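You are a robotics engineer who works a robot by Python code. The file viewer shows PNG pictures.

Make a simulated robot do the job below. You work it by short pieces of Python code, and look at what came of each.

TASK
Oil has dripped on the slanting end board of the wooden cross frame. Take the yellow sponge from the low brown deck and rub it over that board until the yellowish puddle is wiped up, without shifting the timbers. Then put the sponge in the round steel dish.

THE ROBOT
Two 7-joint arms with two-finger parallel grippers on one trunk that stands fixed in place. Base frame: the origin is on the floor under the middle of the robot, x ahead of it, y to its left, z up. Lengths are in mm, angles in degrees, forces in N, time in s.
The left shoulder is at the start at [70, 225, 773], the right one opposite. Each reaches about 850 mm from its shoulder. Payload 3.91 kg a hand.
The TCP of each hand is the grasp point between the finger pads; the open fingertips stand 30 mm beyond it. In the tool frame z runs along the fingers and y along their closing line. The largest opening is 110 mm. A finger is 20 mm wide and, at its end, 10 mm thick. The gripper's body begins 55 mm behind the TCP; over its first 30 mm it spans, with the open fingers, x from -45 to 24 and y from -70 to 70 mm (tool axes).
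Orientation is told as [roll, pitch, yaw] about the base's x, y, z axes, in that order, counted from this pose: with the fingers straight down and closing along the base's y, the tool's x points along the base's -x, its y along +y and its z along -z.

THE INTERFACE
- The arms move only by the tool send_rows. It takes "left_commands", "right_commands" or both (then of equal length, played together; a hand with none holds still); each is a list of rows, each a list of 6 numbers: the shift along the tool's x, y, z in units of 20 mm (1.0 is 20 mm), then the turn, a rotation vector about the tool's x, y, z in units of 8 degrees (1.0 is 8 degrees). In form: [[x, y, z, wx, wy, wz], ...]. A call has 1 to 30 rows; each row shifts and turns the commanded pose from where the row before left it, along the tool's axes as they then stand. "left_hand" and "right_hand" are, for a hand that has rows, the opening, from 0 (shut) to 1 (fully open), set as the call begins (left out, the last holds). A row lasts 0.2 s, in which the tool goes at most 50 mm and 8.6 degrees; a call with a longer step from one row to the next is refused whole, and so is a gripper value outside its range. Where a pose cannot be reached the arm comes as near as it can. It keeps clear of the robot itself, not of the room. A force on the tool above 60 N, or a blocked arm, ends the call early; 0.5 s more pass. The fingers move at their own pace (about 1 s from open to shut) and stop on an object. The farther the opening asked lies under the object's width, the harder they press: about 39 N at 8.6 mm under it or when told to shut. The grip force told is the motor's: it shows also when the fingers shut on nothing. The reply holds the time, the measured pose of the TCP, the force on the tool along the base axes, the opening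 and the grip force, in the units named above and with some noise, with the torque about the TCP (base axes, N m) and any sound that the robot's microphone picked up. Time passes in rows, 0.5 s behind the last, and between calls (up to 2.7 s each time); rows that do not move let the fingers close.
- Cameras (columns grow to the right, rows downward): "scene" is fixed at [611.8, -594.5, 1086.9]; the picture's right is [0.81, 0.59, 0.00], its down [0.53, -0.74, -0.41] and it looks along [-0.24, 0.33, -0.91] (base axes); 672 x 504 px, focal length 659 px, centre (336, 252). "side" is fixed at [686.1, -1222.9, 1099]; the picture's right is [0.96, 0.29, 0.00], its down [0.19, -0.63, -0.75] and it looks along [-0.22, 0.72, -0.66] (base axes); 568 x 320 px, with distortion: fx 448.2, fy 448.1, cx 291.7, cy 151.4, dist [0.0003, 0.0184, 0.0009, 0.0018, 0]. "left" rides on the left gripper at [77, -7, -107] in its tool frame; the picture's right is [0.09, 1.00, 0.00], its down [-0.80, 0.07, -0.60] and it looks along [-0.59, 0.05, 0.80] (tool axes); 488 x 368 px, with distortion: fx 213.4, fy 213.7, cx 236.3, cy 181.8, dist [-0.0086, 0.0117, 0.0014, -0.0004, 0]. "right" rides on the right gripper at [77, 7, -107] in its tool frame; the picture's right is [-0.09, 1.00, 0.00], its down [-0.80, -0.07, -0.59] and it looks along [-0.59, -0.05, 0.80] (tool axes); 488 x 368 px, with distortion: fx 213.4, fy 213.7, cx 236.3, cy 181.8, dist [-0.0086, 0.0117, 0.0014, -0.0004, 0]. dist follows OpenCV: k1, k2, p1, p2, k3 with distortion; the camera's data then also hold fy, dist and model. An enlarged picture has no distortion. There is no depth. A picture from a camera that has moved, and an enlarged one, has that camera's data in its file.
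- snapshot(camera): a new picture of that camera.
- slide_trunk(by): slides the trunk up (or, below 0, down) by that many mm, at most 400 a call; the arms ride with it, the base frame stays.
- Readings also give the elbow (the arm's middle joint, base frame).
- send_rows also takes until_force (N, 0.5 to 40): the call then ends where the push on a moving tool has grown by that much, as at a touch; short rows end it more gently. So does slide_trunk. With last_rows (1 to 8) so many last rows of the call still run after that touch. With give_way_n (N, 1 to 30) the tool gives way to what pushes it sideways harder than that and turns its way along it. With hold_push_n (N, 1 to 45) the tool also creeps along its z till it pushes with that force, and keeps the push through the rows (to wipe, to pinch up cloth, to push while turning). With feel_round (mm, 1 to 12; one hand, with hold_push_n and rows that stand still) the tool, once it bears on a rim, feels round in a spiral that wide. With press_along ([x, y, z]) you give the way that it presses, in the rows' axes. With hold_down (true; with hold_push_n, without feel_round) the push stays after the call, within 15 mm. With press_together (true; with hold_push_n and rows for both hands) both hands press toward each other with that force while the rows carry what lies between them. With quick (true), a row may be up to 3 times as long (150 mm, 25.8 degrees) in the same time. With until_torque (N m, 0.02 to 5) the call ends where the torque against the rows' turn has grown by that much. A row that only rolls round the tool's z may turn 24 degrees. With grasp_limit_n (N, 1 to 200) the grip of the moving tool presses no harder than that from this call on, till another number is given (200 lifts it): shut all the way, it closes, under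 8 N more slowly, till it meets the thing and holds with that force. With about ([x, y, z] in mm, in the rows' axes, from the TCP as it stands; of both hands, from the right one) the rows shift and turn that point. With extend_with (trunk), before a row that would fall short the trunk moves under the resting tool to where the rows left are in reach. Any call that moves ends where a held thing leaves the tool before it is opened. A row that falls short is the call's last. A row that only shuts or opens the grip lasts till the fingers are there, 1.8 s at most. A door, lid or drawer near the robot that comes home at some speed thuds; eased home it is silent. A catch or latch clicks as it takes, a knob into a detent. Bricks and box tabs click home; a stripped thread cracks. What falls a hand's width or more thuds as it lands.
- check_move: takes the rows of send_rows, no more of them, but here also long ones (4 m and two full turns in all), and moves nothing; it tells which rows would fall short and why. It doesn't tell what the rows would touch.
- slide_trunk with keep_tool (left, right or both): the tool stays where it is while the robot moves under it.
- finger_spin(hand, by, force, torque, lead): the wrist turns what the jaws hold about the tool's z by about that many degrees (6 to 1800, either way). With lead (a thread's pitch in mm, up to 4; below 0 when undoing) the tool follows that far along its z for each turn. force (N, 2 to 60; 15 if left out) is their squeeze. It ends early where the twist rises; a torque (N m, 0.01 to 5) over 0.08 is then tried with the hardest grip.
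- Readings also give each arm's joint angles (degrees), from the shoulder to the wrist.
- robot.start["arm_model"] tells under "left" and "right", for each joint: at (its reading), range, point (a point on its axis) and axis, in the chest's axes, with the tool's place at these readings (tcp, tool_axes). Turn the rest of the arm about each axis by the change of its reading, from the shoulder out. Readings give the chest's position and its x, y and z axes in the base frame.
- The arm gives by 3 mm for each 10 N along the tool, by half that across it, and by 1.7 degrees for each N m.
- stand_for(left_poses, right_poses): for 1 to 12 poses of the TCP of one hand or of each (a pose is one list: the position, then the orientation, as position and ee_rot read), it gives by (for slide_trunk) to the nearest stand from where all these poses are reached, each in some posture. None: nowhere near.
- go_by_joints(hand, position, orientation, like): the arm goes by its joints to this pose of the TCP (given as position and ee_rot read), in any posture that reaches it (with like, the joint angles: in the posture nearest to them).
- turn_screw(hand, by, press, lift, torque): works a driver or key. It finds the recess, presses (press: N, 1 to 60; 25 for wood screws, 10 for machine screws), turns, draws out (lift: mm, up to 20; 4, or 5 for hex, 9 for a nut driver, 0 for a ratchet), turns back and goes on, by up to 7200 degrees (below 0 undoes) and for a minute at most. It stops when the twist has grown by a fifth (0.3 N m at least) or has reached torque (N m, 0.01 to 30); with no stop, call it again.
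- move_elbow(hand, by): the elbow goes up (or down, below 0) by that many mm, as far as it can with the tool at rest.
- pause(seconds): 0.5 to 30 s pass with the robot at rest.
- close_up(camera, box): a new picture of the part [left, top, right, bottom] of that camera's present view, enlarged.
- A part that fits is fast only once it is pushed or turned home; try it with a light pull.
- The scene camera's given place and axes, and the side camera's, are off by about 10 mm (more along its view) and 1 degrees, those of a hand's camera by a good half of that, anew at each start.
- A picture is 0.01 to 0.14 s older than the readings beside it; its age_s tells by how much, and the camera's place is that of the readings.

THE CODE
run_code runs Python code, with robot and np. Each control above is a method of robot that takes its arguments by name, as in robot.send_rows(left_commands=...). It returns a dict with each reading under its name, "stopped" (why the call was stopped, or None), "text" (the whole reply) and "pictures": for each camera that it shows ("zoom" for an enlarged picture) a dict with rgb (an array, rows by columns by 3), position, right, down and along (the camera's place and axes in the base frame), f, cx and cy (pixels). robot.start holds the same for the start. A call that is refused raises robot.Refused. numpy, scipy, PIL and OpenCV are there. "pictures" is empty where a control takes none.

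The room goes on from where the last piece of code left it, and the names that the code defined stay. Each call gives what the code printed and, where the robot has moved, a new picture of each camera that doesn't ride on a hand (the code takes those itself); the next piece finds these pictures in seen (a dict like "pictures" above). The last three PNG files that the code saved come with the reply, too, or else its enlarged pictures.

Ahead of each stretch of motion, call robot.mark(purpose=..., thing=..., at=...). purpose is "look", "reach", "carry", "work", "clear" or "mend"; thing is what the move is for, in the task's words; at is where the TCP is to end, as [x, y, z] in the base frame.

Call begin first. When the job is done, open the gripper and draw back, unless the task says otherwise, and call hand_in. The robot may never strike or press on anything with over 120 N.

Request:
begin()

```text
The code runs in /workdir/runs/start0.
clock: 0.0
left_position: [372.0, -47.4, 413.3]
left_ee_rot: [0.1, 0.1, 0.0]
left_force: [-0.4, 0.2, 0.2]
left_moment: [-0.03, 0.01, 0.0]
left_width: 109.8
left_grip_force: 0.2
left_joint angles: [7.2, -5.6, -42.4, 104.4, 1.9, -113.3, 41.0]
left_elbow: [121.4, 182.4, 479.0]
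right_position: [262.6, -355.9, 373.4]
right_ee_rot: [0.1, 0.0, -0.1]
right_force: [0.7, -0.4, -0.6]
right_moment: [0.0, 0.03, 0.01]
right_width: 109.8
right_grip_force: 0.1
right_joint angles: [-35.5, 66.3, 15.5, 126.5, -83.7, -28.6, 114.4]
right_elbow: [19.4, -499.7, 666.4]
trunk travel left (down, up): [-268.0, 672.0]
chest position: [2.3, -1.9, 772.8]
chest axes: [[1.0, 0.0, -0.0022], [0.0, 1.0, 0.0021], [0.0022, -0.0021, 1.0]]
at 0 s; pictures: scene, side
```

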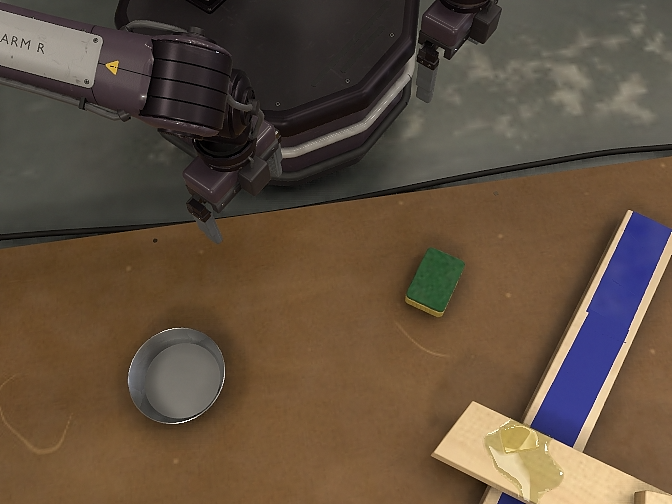

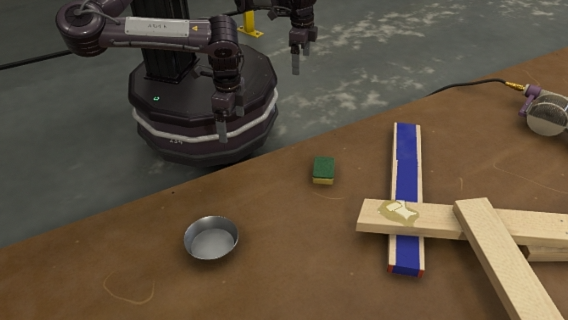

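```python
import PIL.Image as I
print(robot.start.keys())
print(robot.start['arm_model'])
for k,v in robot.start['pictures'].items():
    print(k,{a:b for a,b in v.items() if a!='rgb'})
def sv(p,n,s=1):
    im=I.fromarray(np.asarray(p['rgb']).astype('uint8'))
    if s!=1: im=im.resize((int(im.width*s),int(im.height*s)),I.LANCZOS)
    im.save(n)
L0=robot.snapshot(camera='left')['pictures']; R0=robot.snapshot(camera='right')['pictures']
print(L0.keys())
L0=L0['left'];R0=R0['right']
sv(L0,'L0.png',2);sv(R0,'R0.png',2)
sv(robot.start['pictures']['side'],'side.png',2.5)
for v in (L0,R0): print({a:b for a,b in v.items() if a!='rgb'})
```

```text
dict_keys(['stopped', 'text', 'clock', 'left_position', 'left_ee_rot', 'left_force', 'left_moment', 'left_width', 'left_grip_force', 'left_joint angles', 'left_elbow', 'right_position', 'right_ee_rot', 'right_force', 'right_moment', 'right_width', 'right_grip_force', 'right_joint angles', 'right_elbow', 'trunk travel left (down, up)', 'chest position', 'chest axes', 'pictures', 'arm_model'])
{'left': {'at': [7.16, -5.56, -42.43, 104.37, 1.9, -113.31, 40.97], 'range': [[-66.0, 170.0], [-23.0, 147.0], [-147.0, 147.0], [2.0, 144.0], [-84.0, 84.0], [-115.0, 115.0], [-172.0, 172.0]], 'point': [[68.3, 156.6, 0.0], [68.3, 226.6, -0.1], [79.7, 217.7, -89.0], [120.6, 183.5, -293.1], [317.6, -0.1, -197.5], [369.5, -45.1, -167.5], [369.7, -45.3, -222.5]], 'axis': [[0.0, -1.0, 0.0021], [0.9919, 0.0003, 0.1267], [-0.1261, 0.0989, 0.9871], [-0.6784, -0.7346, -0.0131], [-0.3018, 0.2624, 0.9166], [-0.6558, -0.755, 0.0002], [-0.0033, 0.0031, 1.0]], 'slides': [False, False, False, False, False, False, False], 'tcp': [370.1, -45.7, -357.5], 'tool_axes': [[-1.0, 0.0001, -0.0033], [0.0002, 1.0, -0.0031], [0.0033, -0.0031, -1.0]]}, 'right': {'at': [-35.47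, 66.34, 15.48, 126.45, -83.73, -28.6, 114.38], 'range': [[-66.0, 170.0], [-23.0, 147.0], [-147.0, 147.0], [2.0, 144.0], [-84.0, 84.0], [-115.0, 115.0], [-172.0, 172.0]], 'point': [[68.3, -153.4, 0.7], [68.3, -223.4, 0.8], [47.4, -305.9, -28.5], [17.2, -500.5, -104.0], [276.5, -386.1, -140.4], [261.9, -353.6, -206.4], [262.1, -353.8, -261.4]], 'axis': [[0.0, -1.0, 0.0021], [-0.8157, 0.0012, 0.5785], [-0.2322, -0.9166, -0.3255], [0.2929, -0.385, 0.8752], [0.3644, -0.8014, -0.4744], [0.9107, 0.4131, 0.0017], [0.0035, -0.0037, -1.0]], 'slides': [False, False, False, False, False, False, False], 'tcp': [262.5, -354.3, -396.4], 'tool_axes': [[-1.0, -0.0002, -0.0035], [-0.0002, 1.0, -0.0037], [0.0035, -0.0037, -1.0]]}}
scene {'position': array([ 611.8, -594.5, 1086.9]), 'right': array([0.8103, 0.5861, 0.    ]), 'down': array([ 0.5349, -0.7395, -0.4087]), 'along': array([-0.2395,  0.3311, -0.9127]), 'f': 659.2, 'cx': 336.0, 'cy': 252.0, 'age_s': 0.055}
right {'position': array([ 185.2, -347.5,  479.8]), 'right': array([0.088 , 0.9961, 0.0012]), 'down': array([ 0.8018, -0.0714,  0.5933]), 'along': array([ 0.591 , -0.0512, -0.805 ]), 'f': 213.4, 'cx': 236.3, 'cy': 181.8, 'fy': 213.7, 'dist': array([-0.0086,  0.0117,  0.0014, -0.0004,  0.    ]), 'model': 'radial', 'age_s': 0.041}
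left {'position': array([295.8, -54. , 522. ]), 'right': array([-8.820e-02,  9.961e-01,  8.000e-04]), 'down': array([0.8011, 0.0705, 0.5944]), 'along': array([ 0.592 ,  0.053 , -0.8042]), 'f': 213.4, 'cx': 236.3, 'cy': 181.8, 'fy': 213.7, 'dist': array([-0.0086,  0.0117,  0.0014, -0.0004,  0.    ]), 'model': 'radial', 'age_s': 0.029}
side {'position': array([  686.1, -1222.9,  1099. ]), 'right': array([0.9578, 0.2874, 0.    ]), 'down': array([ 0.1902, -0.6338, -0.7498]), 'along': array([-0.2155,  0.7181, -0.6617]), 'f': 448.2, 'cx': 291.7, 'cy': 151.4, 'fy': 448.1, 'dist': array([0.0003, 0.0184, 0.0009, 0.0018, 0.    ]), 'model': 'radial', 'age_s': 0.068}
dict_keys(['left'])
{'position': array([295.8, -54. , 522. ]), 'right': array([-8.820e-02,  9.961e-01,  8.000e-04]), 'down': array([0.8011, 0.0705, 0.5944]), 'along': array([ 0.592 ,  0.053 , -0.8042]), 'f': 213.4, 'cx': 236.3, 'cy': 181.8, 'fy': 213.7, 'dist': array([-0.0086,  0.0117,  0.0014, -0.0004,  0.    ]), 'model': 'radial', 'age_s': 0.029}
{'position': array([ 185.2, -347.5,  479.8]), 'right': array([0.088 , 0.9961, 0.0012]), 'down': array([ 0.8018, -0.0714,  0.5933]), 'along': array([ 0.591 , -0.0512, -0.805 ]), 'f': 213.4, 'cx': 236.3, 'cy': 181.8, 'fy': 213.7, 'dist': array([-0.0086,  0.0117,  0.0014, -0.0004,  0.    ]), 'model': 'radial', 'age_s': 0.041}
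at 0 s; pictures: L0.png, R0.png, side.png
```

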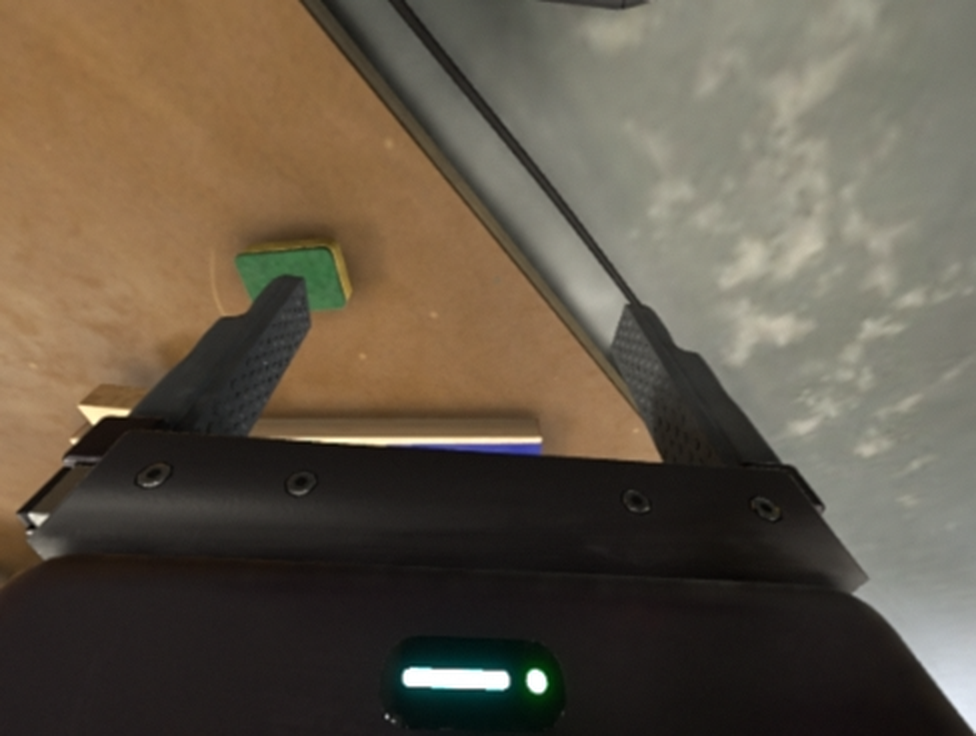

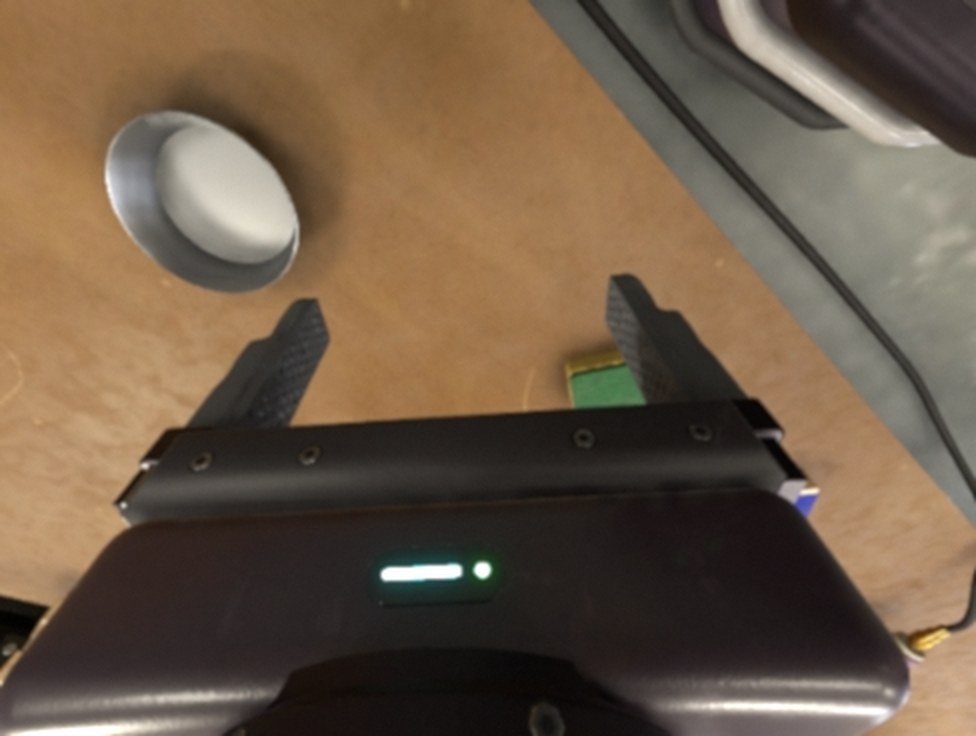

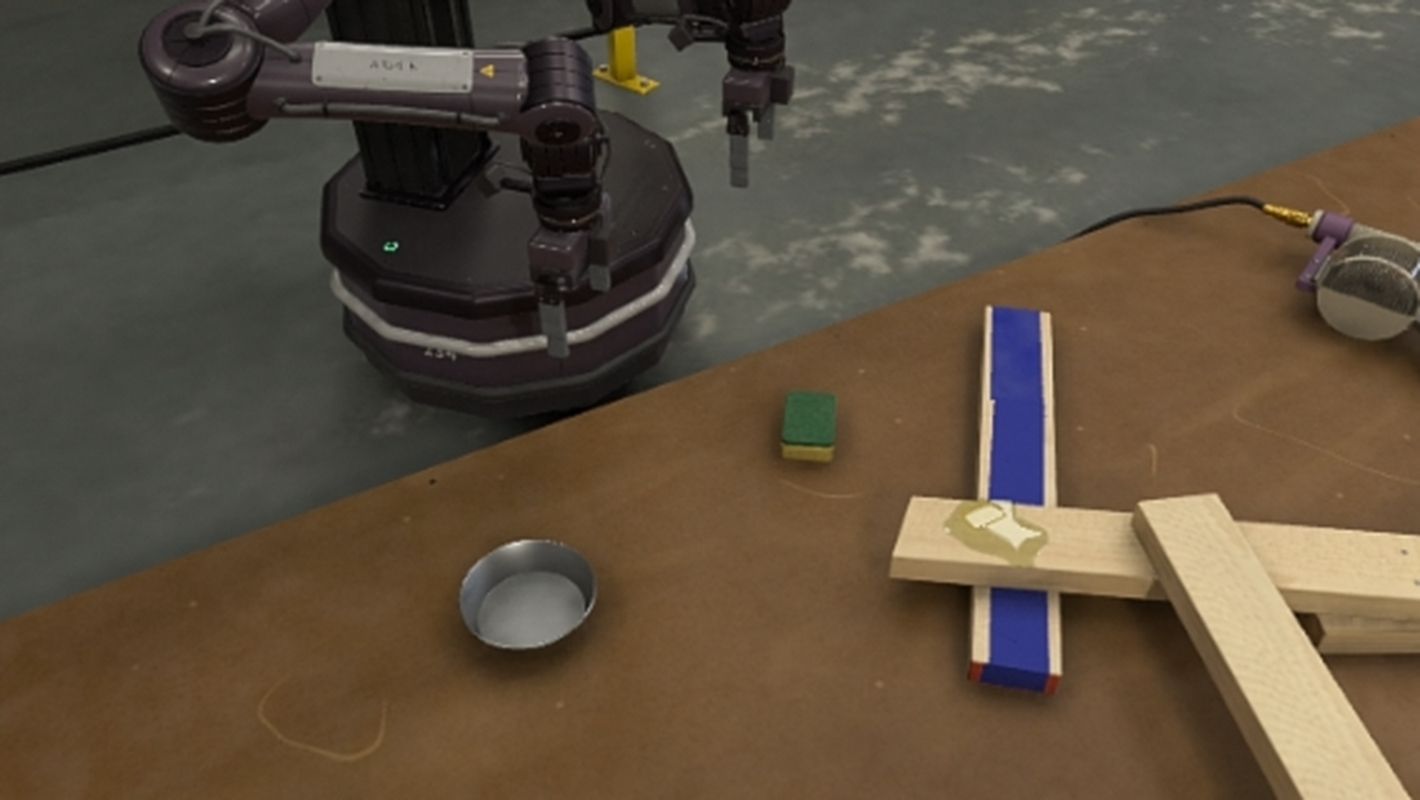

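```python
def cu(cam,box,n,s=1):
    p=robot.close_up(camera=cam,box=box)['pictures']['zoom']; sv(p,n,s); print(n,p['rgb'].shape,{a:b for a,b in p.items() if a!='rgb'}); return p
Zb=cu('scene',[420,340,672,504],'zb.png',1.5)
Zsb=cu('side',[345,170,495,280],'zsb.png',1.5)
Zs=cu('scene',[380,235,500,335],'zs.png',1.5)
```

```text
zb.png (504, 672, 3) {'position': array([ 611.8, -594.5, 1086.9]), 'right': array([0.8103, 0.5861, 0.    ]), 'down': array([ 0.5349, -0.7395, -0.4087]), 'along': array([-0.2395,  0.3311, -0.9127]), 'f': 1757.9, 'cx': -224.0, 'cy': -168.0, 'age_s': 0.055}
zsb.png (319, 568, 3) {'position': array([  686.1, -1222.9,  1099. ]), 'right': array([0.9578, 0.2874, 0.    ]), 'down': array([ 0.1902, -0.6338, -0.7498]), 'along': array([-0.2155,  0.7181, -0.6617]), 'f': 1300.9, 'cx': -87.4, 'cy': -53.8, 'age_s': 0.068}
zs.png (504, 672, 3) {'position': array([ 611.8, -594.5, 1086.9]), 'right': array([0.8103, 0.5861, 0.    ]), 'down': array([ 0.5349, -0.7395, -0.4087]), 'along': array([-0.2395,  0.3311, -0.9127]), 'f': 3322.5, 'cx': -188.2, 'cy': 85.7, 'age_s': 0.055}
at 0 s; pictures: zb.png, zsb.png, zs.png
```

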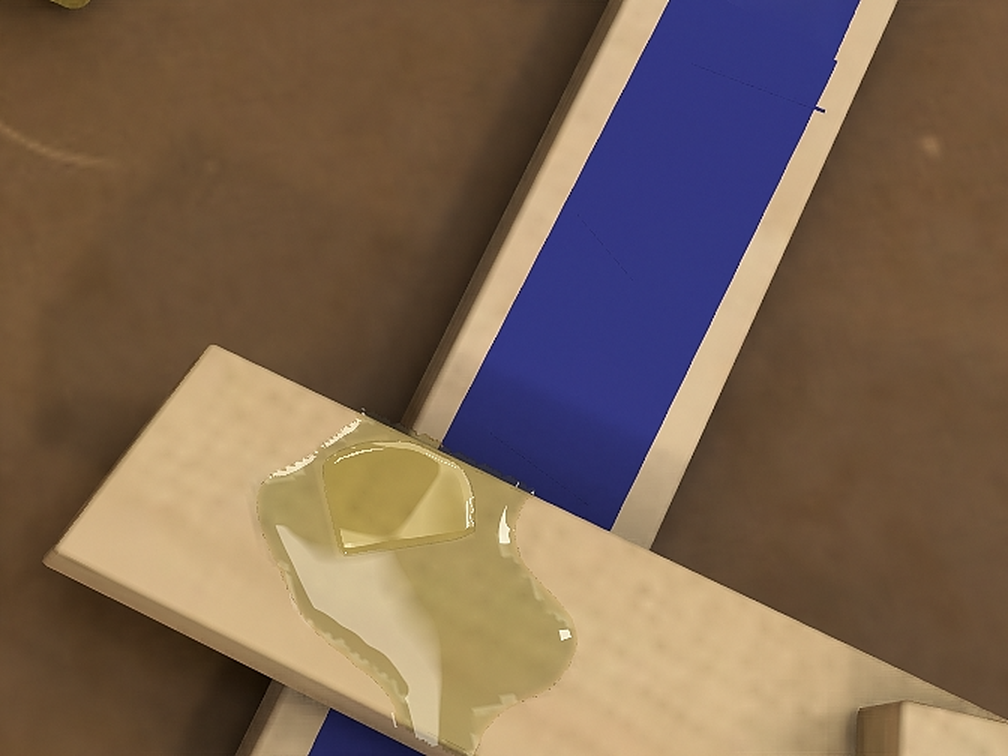

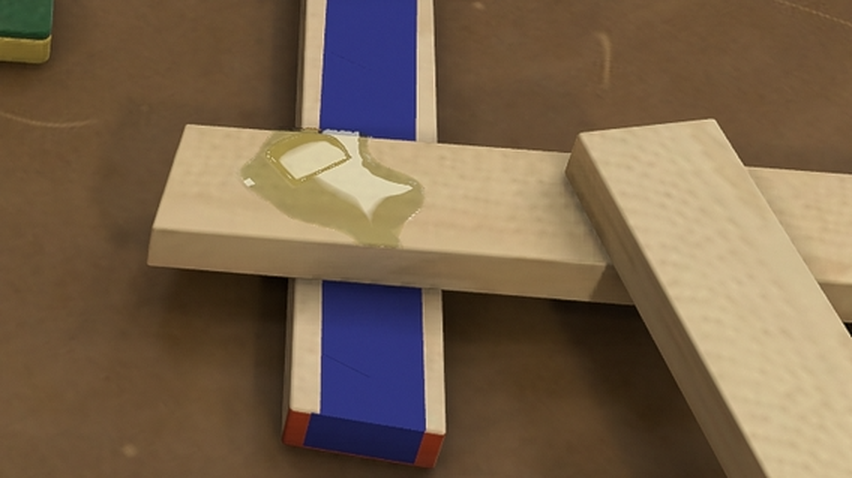

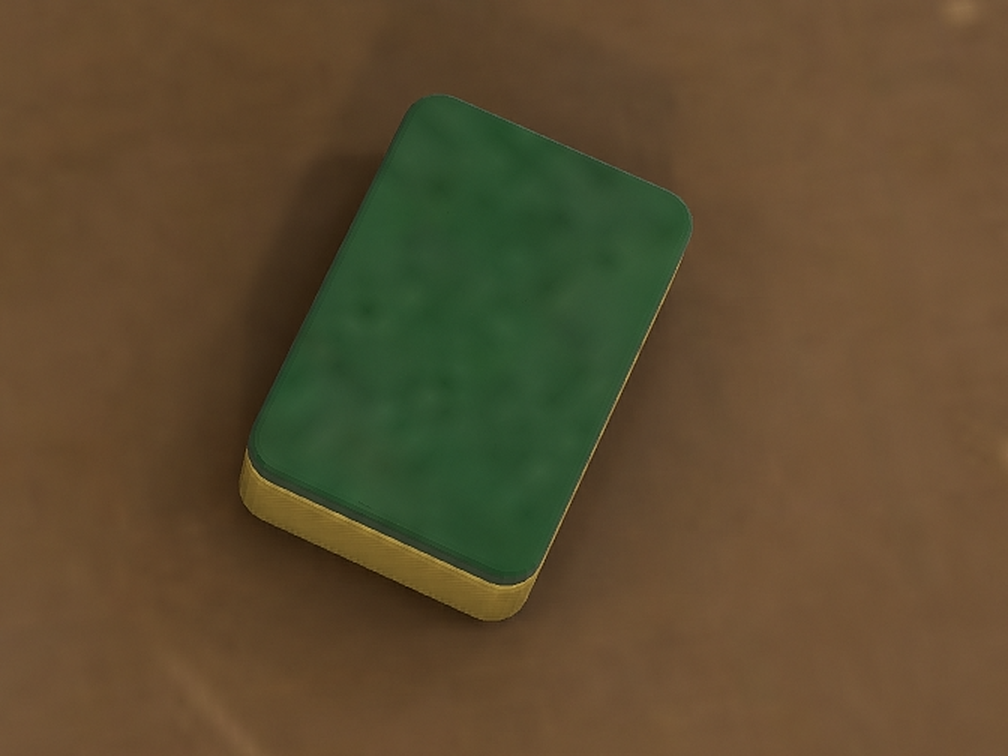

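```python
Zss=cu('side',[285,135,375,205],'zss.png',1.5)
ZLs=cu('left',[95,60,235,190],'zLs.png',2)
ZRs=cu('right',[250,115,380,215],'zRs.png',2)
```

```text
zss.png (319, 568, 3) {'position': array([  686.1, -1222.9,  1099. ]), 'right': array([0.9578, 0.2874, 0.    ]), 'down': array([ 0.1902, -0.6338, -0.7498]), 'along': array([-0.2155,  0.7181, -0.6617]), 'f': 2043.7, 'cx': 109.4, 'cy': 74.6, 'age_s': 0.068}
zLs.png (372, 488, 3) {'position': array([295.8, -54. , 522. ]), 'right': array([-8.820e-02,  9.961e-01,  8.000e-04]), 'down': array([0.8011, 0.0705, 0.5944]), 'along': array([ 0.592 ,  0.053 , -0.8042]), 'f': 610.0, 'cx': 447.9, 'cy': 348.9, 'age_s': 0.029}
zRs.png (372, 488, 3) {'position': array([ 185.2, -347.5,  479.8]), 'right': array([0.088 , 0.9961, 0.0012]), 'down': array([ 0.8018, -0.0714,  0.5933]), 'along': array([ 0.591 , -0.0512, -0.805 ]), 'f': 793.6, 'cx': -49.5, 'cy': 249.1, 'age_s': 0.041}
at 0 s; pictures: zss.png, zLs.png, zRs.png
```

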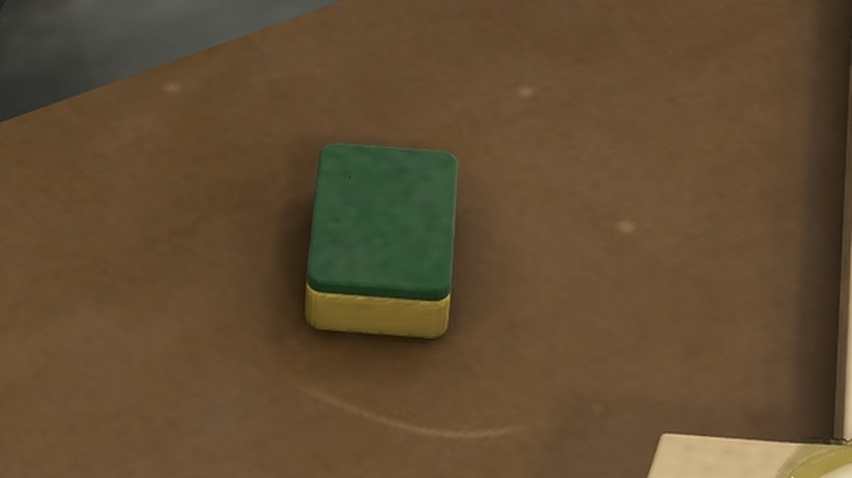

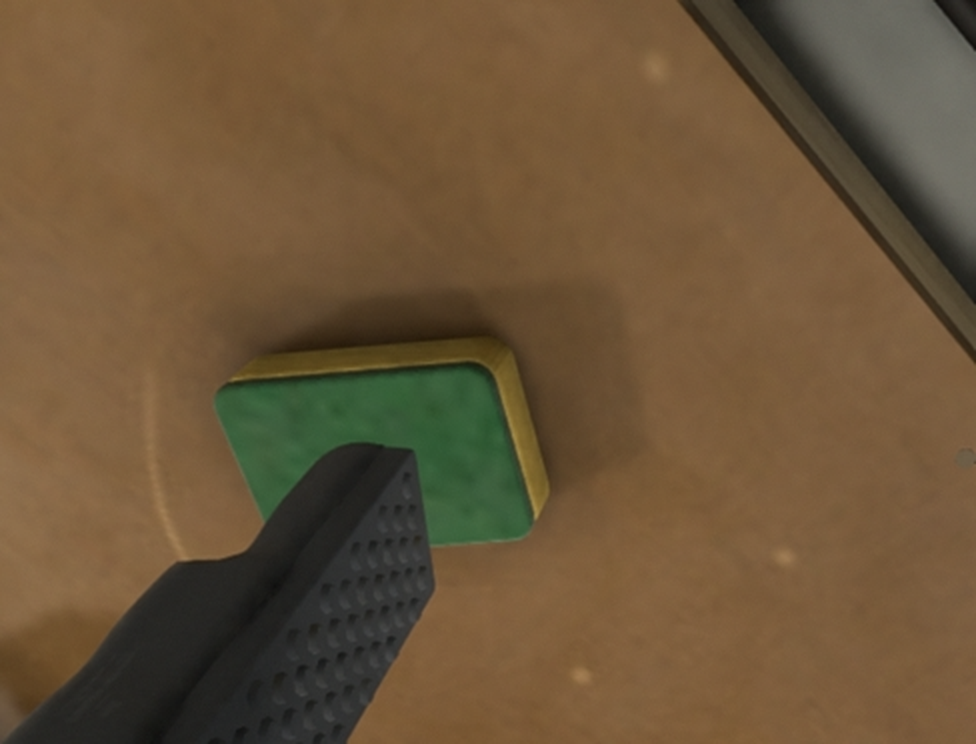

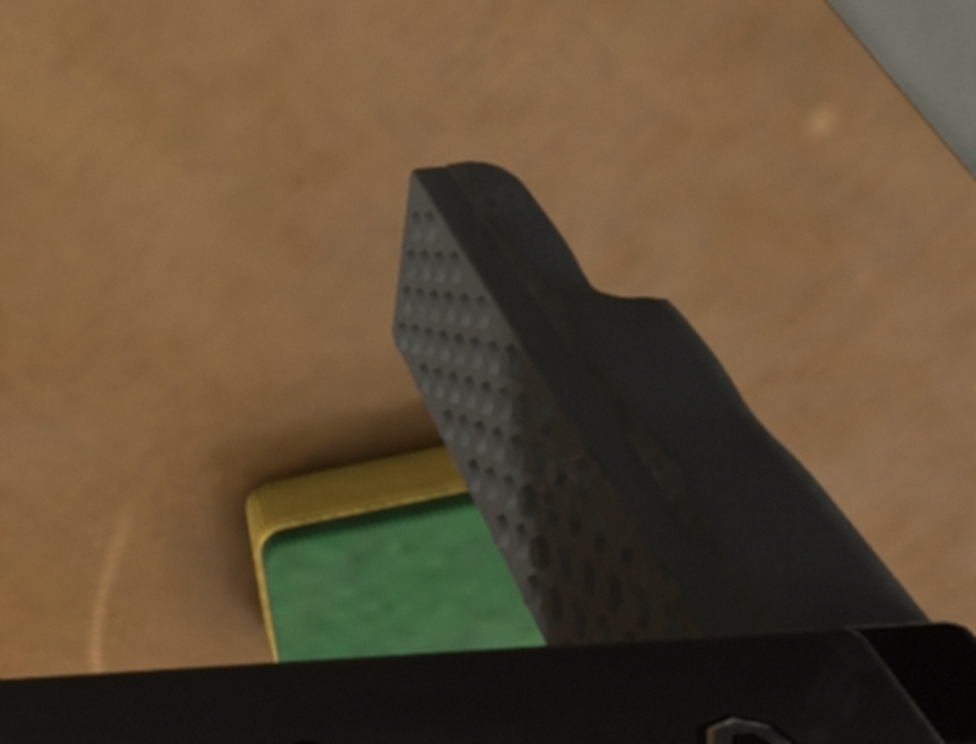

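```python
Zg1=cu('scene',[165,130,325,255],'zg1.png',1.5)
Zg2=cu('scene',[380,0,530,115],'zg2.png',1.5)
Zg3=cu('side',[190,25,350,155],'zg3.png',2.5)
```

```text
zg1.png (504, 672, 3) {'position': array([ 611.8, -594.5, 1086.9]), 'right': array([0.8103, 0.5861, 0.    ]), 'down': array([ 0.5349, -0.7395, -0.4087]), 'along': array([-0.2395,  0.3311, -0.9127]), 'f': 2658.0, 'cx': 702.9, 'cy': 491.9, 'age_s': 0.055}
zg2.png (504, 672, 3) {'position': array([ 611.8, -594.5, 1086.9]), 'right': array([0.8103, 0.5861, 0.    ]), 'down': array([ 0.5349, -0.7395, -0.4087]), 'along': array([-0.2395,  0.3311, -0.9127]), 'f': 2889.1, 'cx': -185.5, 'cy': 1104.4, 'age_s': 0.055}
zg3.png (319, 568, 3) {'position': array([  686.1, -1222.9,  1099. ]), 'right': array([0.9578, 0.2874, 0.    ]), 'down': array([ 0.1902, -0.6338, -0.7498]), 'along': array([-0.2155,  0.7181, -0.6617]), 'f': 1098.3, 'cx': 337.3, 'cy': 310.3, 'age_s': 0.068}
at 0 s; pictures: zg1.png, zg2.png, zg3.png
```

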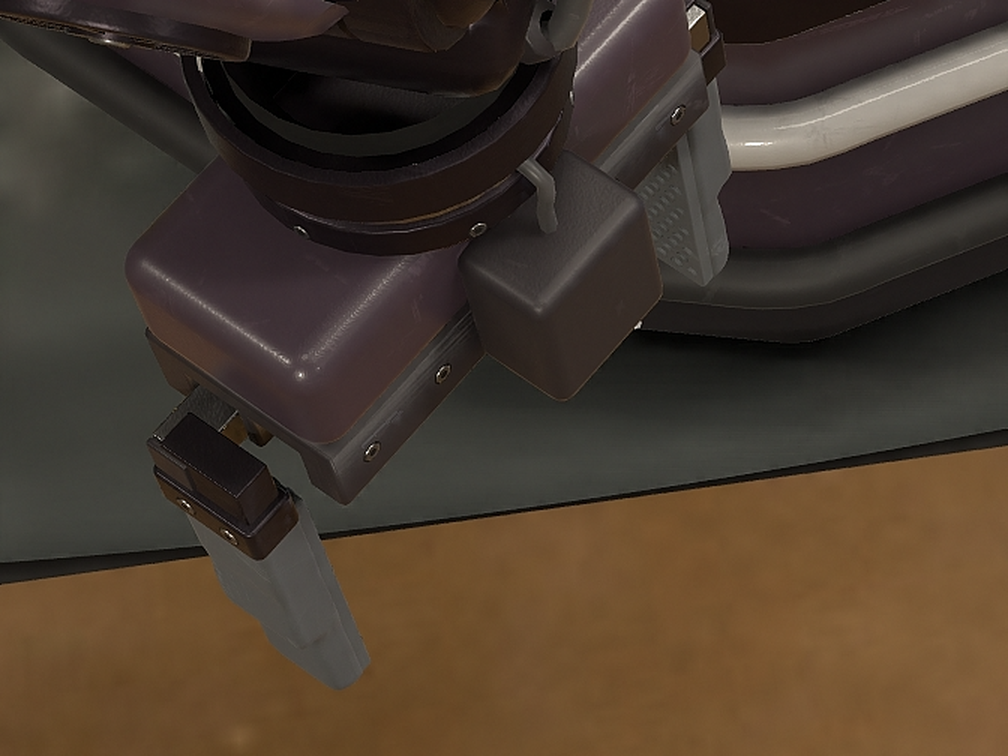

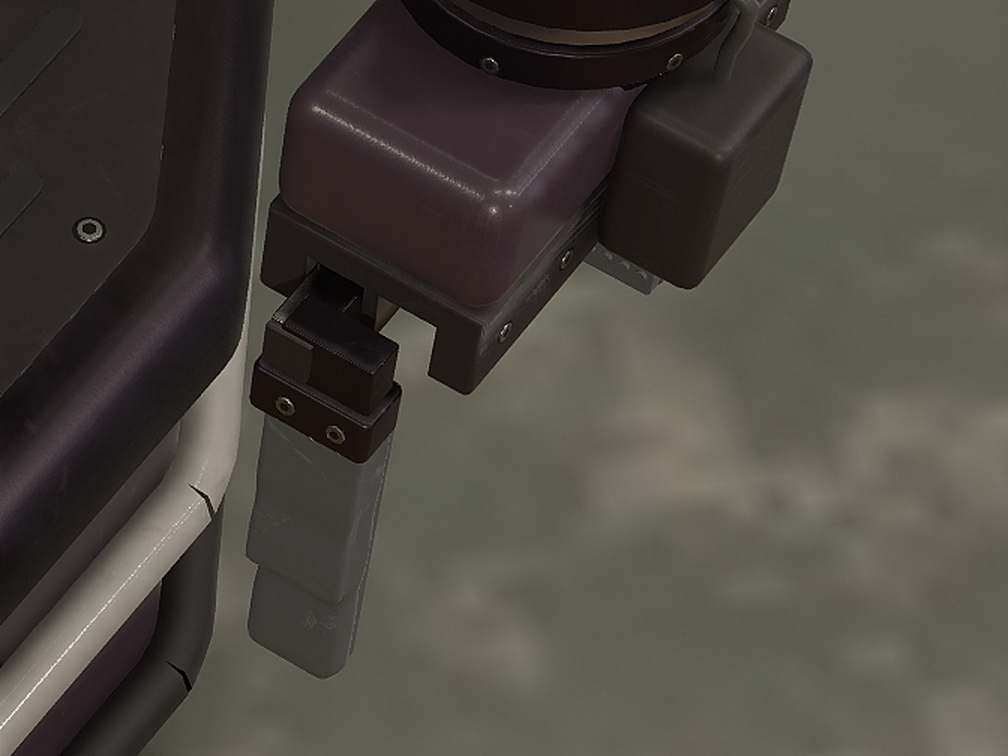

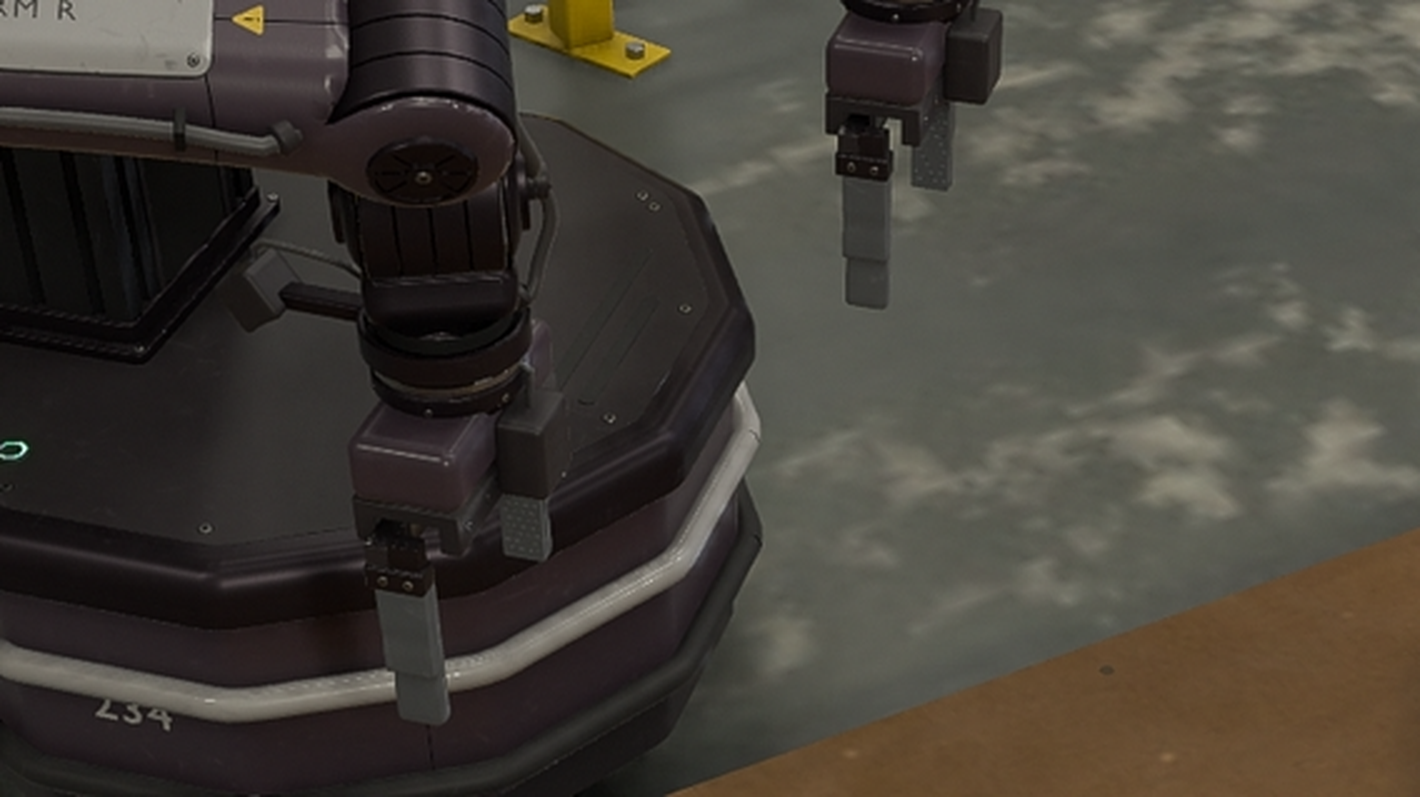

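```python
Zd=cu('scene',[80,310,290,480],'zd.png',1.5)
Zsd=cu('side',[140,195,290,295],'zsd.png',2)
ZRd=cu('right',[30,35,190,165],'zRd.png',2)
```

```text
zd.png (504, 672, 3) {'position': array([ 611.8, -594.5, 1086.9]), 'right': array([0.8103, 0.5861, 0.    ]), 'down': array([ 0.5349, -0.7395, -0.4087]), 'along': array([-0.2395,  0.3311, -0.9127]), 'f': 1954.4, 'cx': 783.7, 'cy': -172.0, 'age_s': 0.055}
zsd.png (319, 568, 3) {'position': array([  686.1, -1222.9,  1099. ]), 'right': array([0.9578, 0.2874, 0.    ]), 'down': array([ 0.1902, -0.6338, -0.7498]), 'along': array([-0.2155,  0.7181, -0.6617]), 'f': 1431.2, 'cx': 529.2, 'cy': -139.3, 'age_s': 0.068}
zRd.png (372, 488, 3) {'position': array([ 185.2, -347.5,  479.8]), 'right': array([0.088 , 0.9961, 0.0012]), 'down': array([ 0.8018, -0.0714,  0.5933]), 'along': array([ 0.591 , -0.0512, -0.805 ]), 'f': 609.6, 'cx': 603.8, 'cy': 420.3, 'age_s': 0.041}
at 0 s; pictures: zd.png, zsd.png, zRd.png
```

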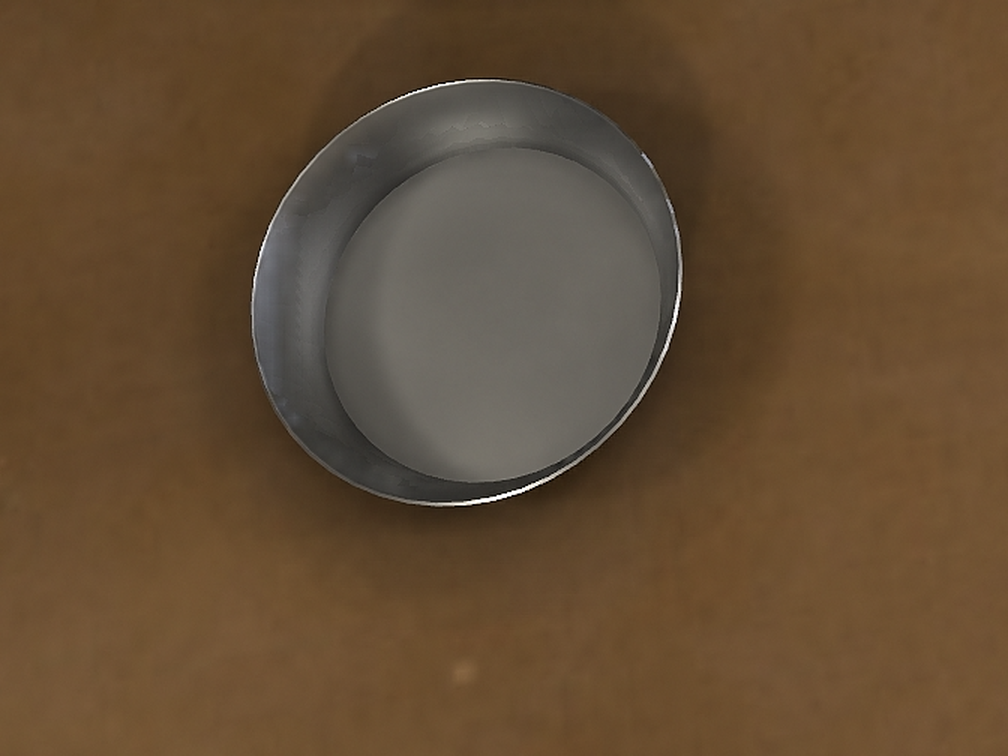

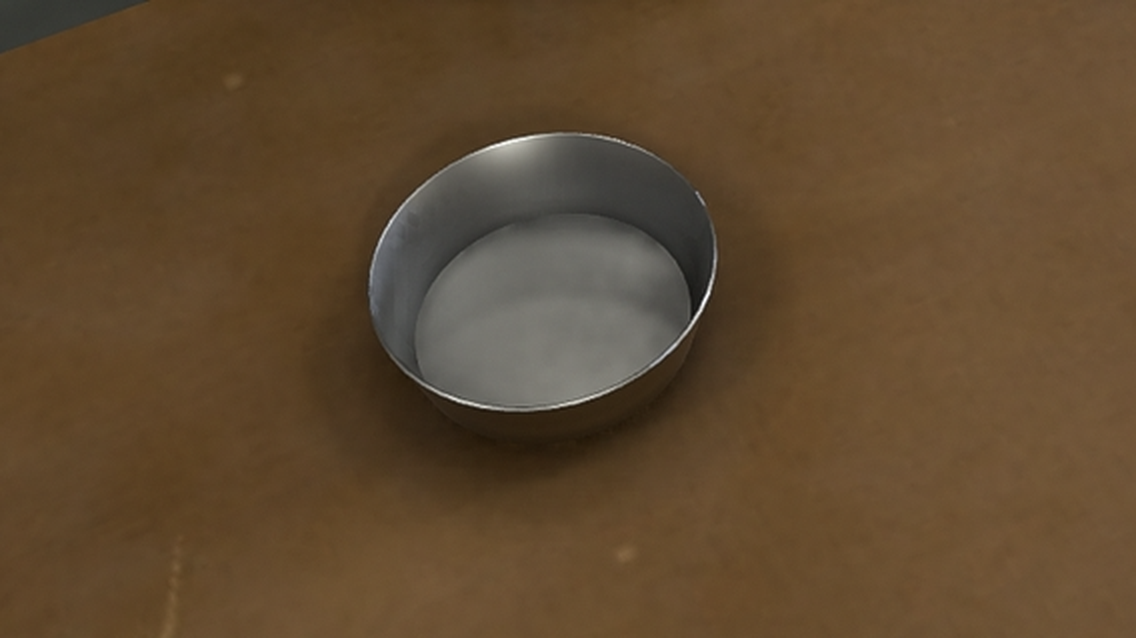

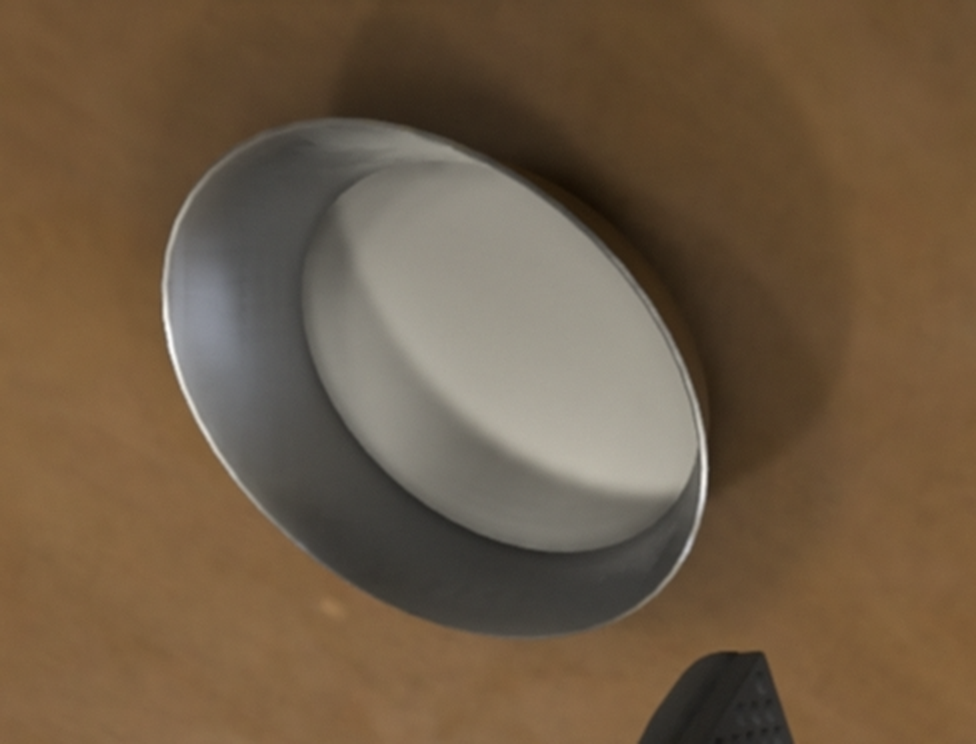

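```python
Zt=cu('scene',[520,170,672,290],'zt.png',1.5)
Zst=cu('side',[340,110,568,290],'zst.png',2.5)
ZLt=cu('left',[10,160,130,250],'zLt.png',2)
```

```text
zt.png (504, 672, 3) {'position': array([ 611.8, -594.5, 1086.9]), 'right': array([0.8103, 0.5861, 0.    ]), 'down': array([ 0.5349, -0.7395, -0.4087]), 'along': array([-0.2395,  0.3311, -0.9127]), 'f': 2768.8, 'cx': -739.2, 'cy': 344.4, 'age_s': 0.055}
zst.png (319, 568, 3) {'position': array([  686.1, -1222.9,  1099. ]), 'right': array([0.9578, 0.2874, 0.    ]), 'down': array([ 0.1902, -0.6338, -0.7498]), 'along': array([-0.2155,  0.7181, -0.6617]), 'f': 795.3, 'cx': 32.0, 'cy': 73.4, 'age_s': 0.068}
zLt.png (372, 488, 3) {'position': array([295.8, -54. , 522. ]), 'right': array([-8.820e-02,  9.961e-01,  8.000e-04]), 'down': array([0.8011, 0.0705, 0.5944]), 'along': array([ 0.592 ,  0.053 , -0.8042]), 'f': 878.0, 'cx': 925.1, 'cy': 91.4, 'age_s': 0.029}
at 0 s; pictures: zt.png, zst.png, zLt.png
```

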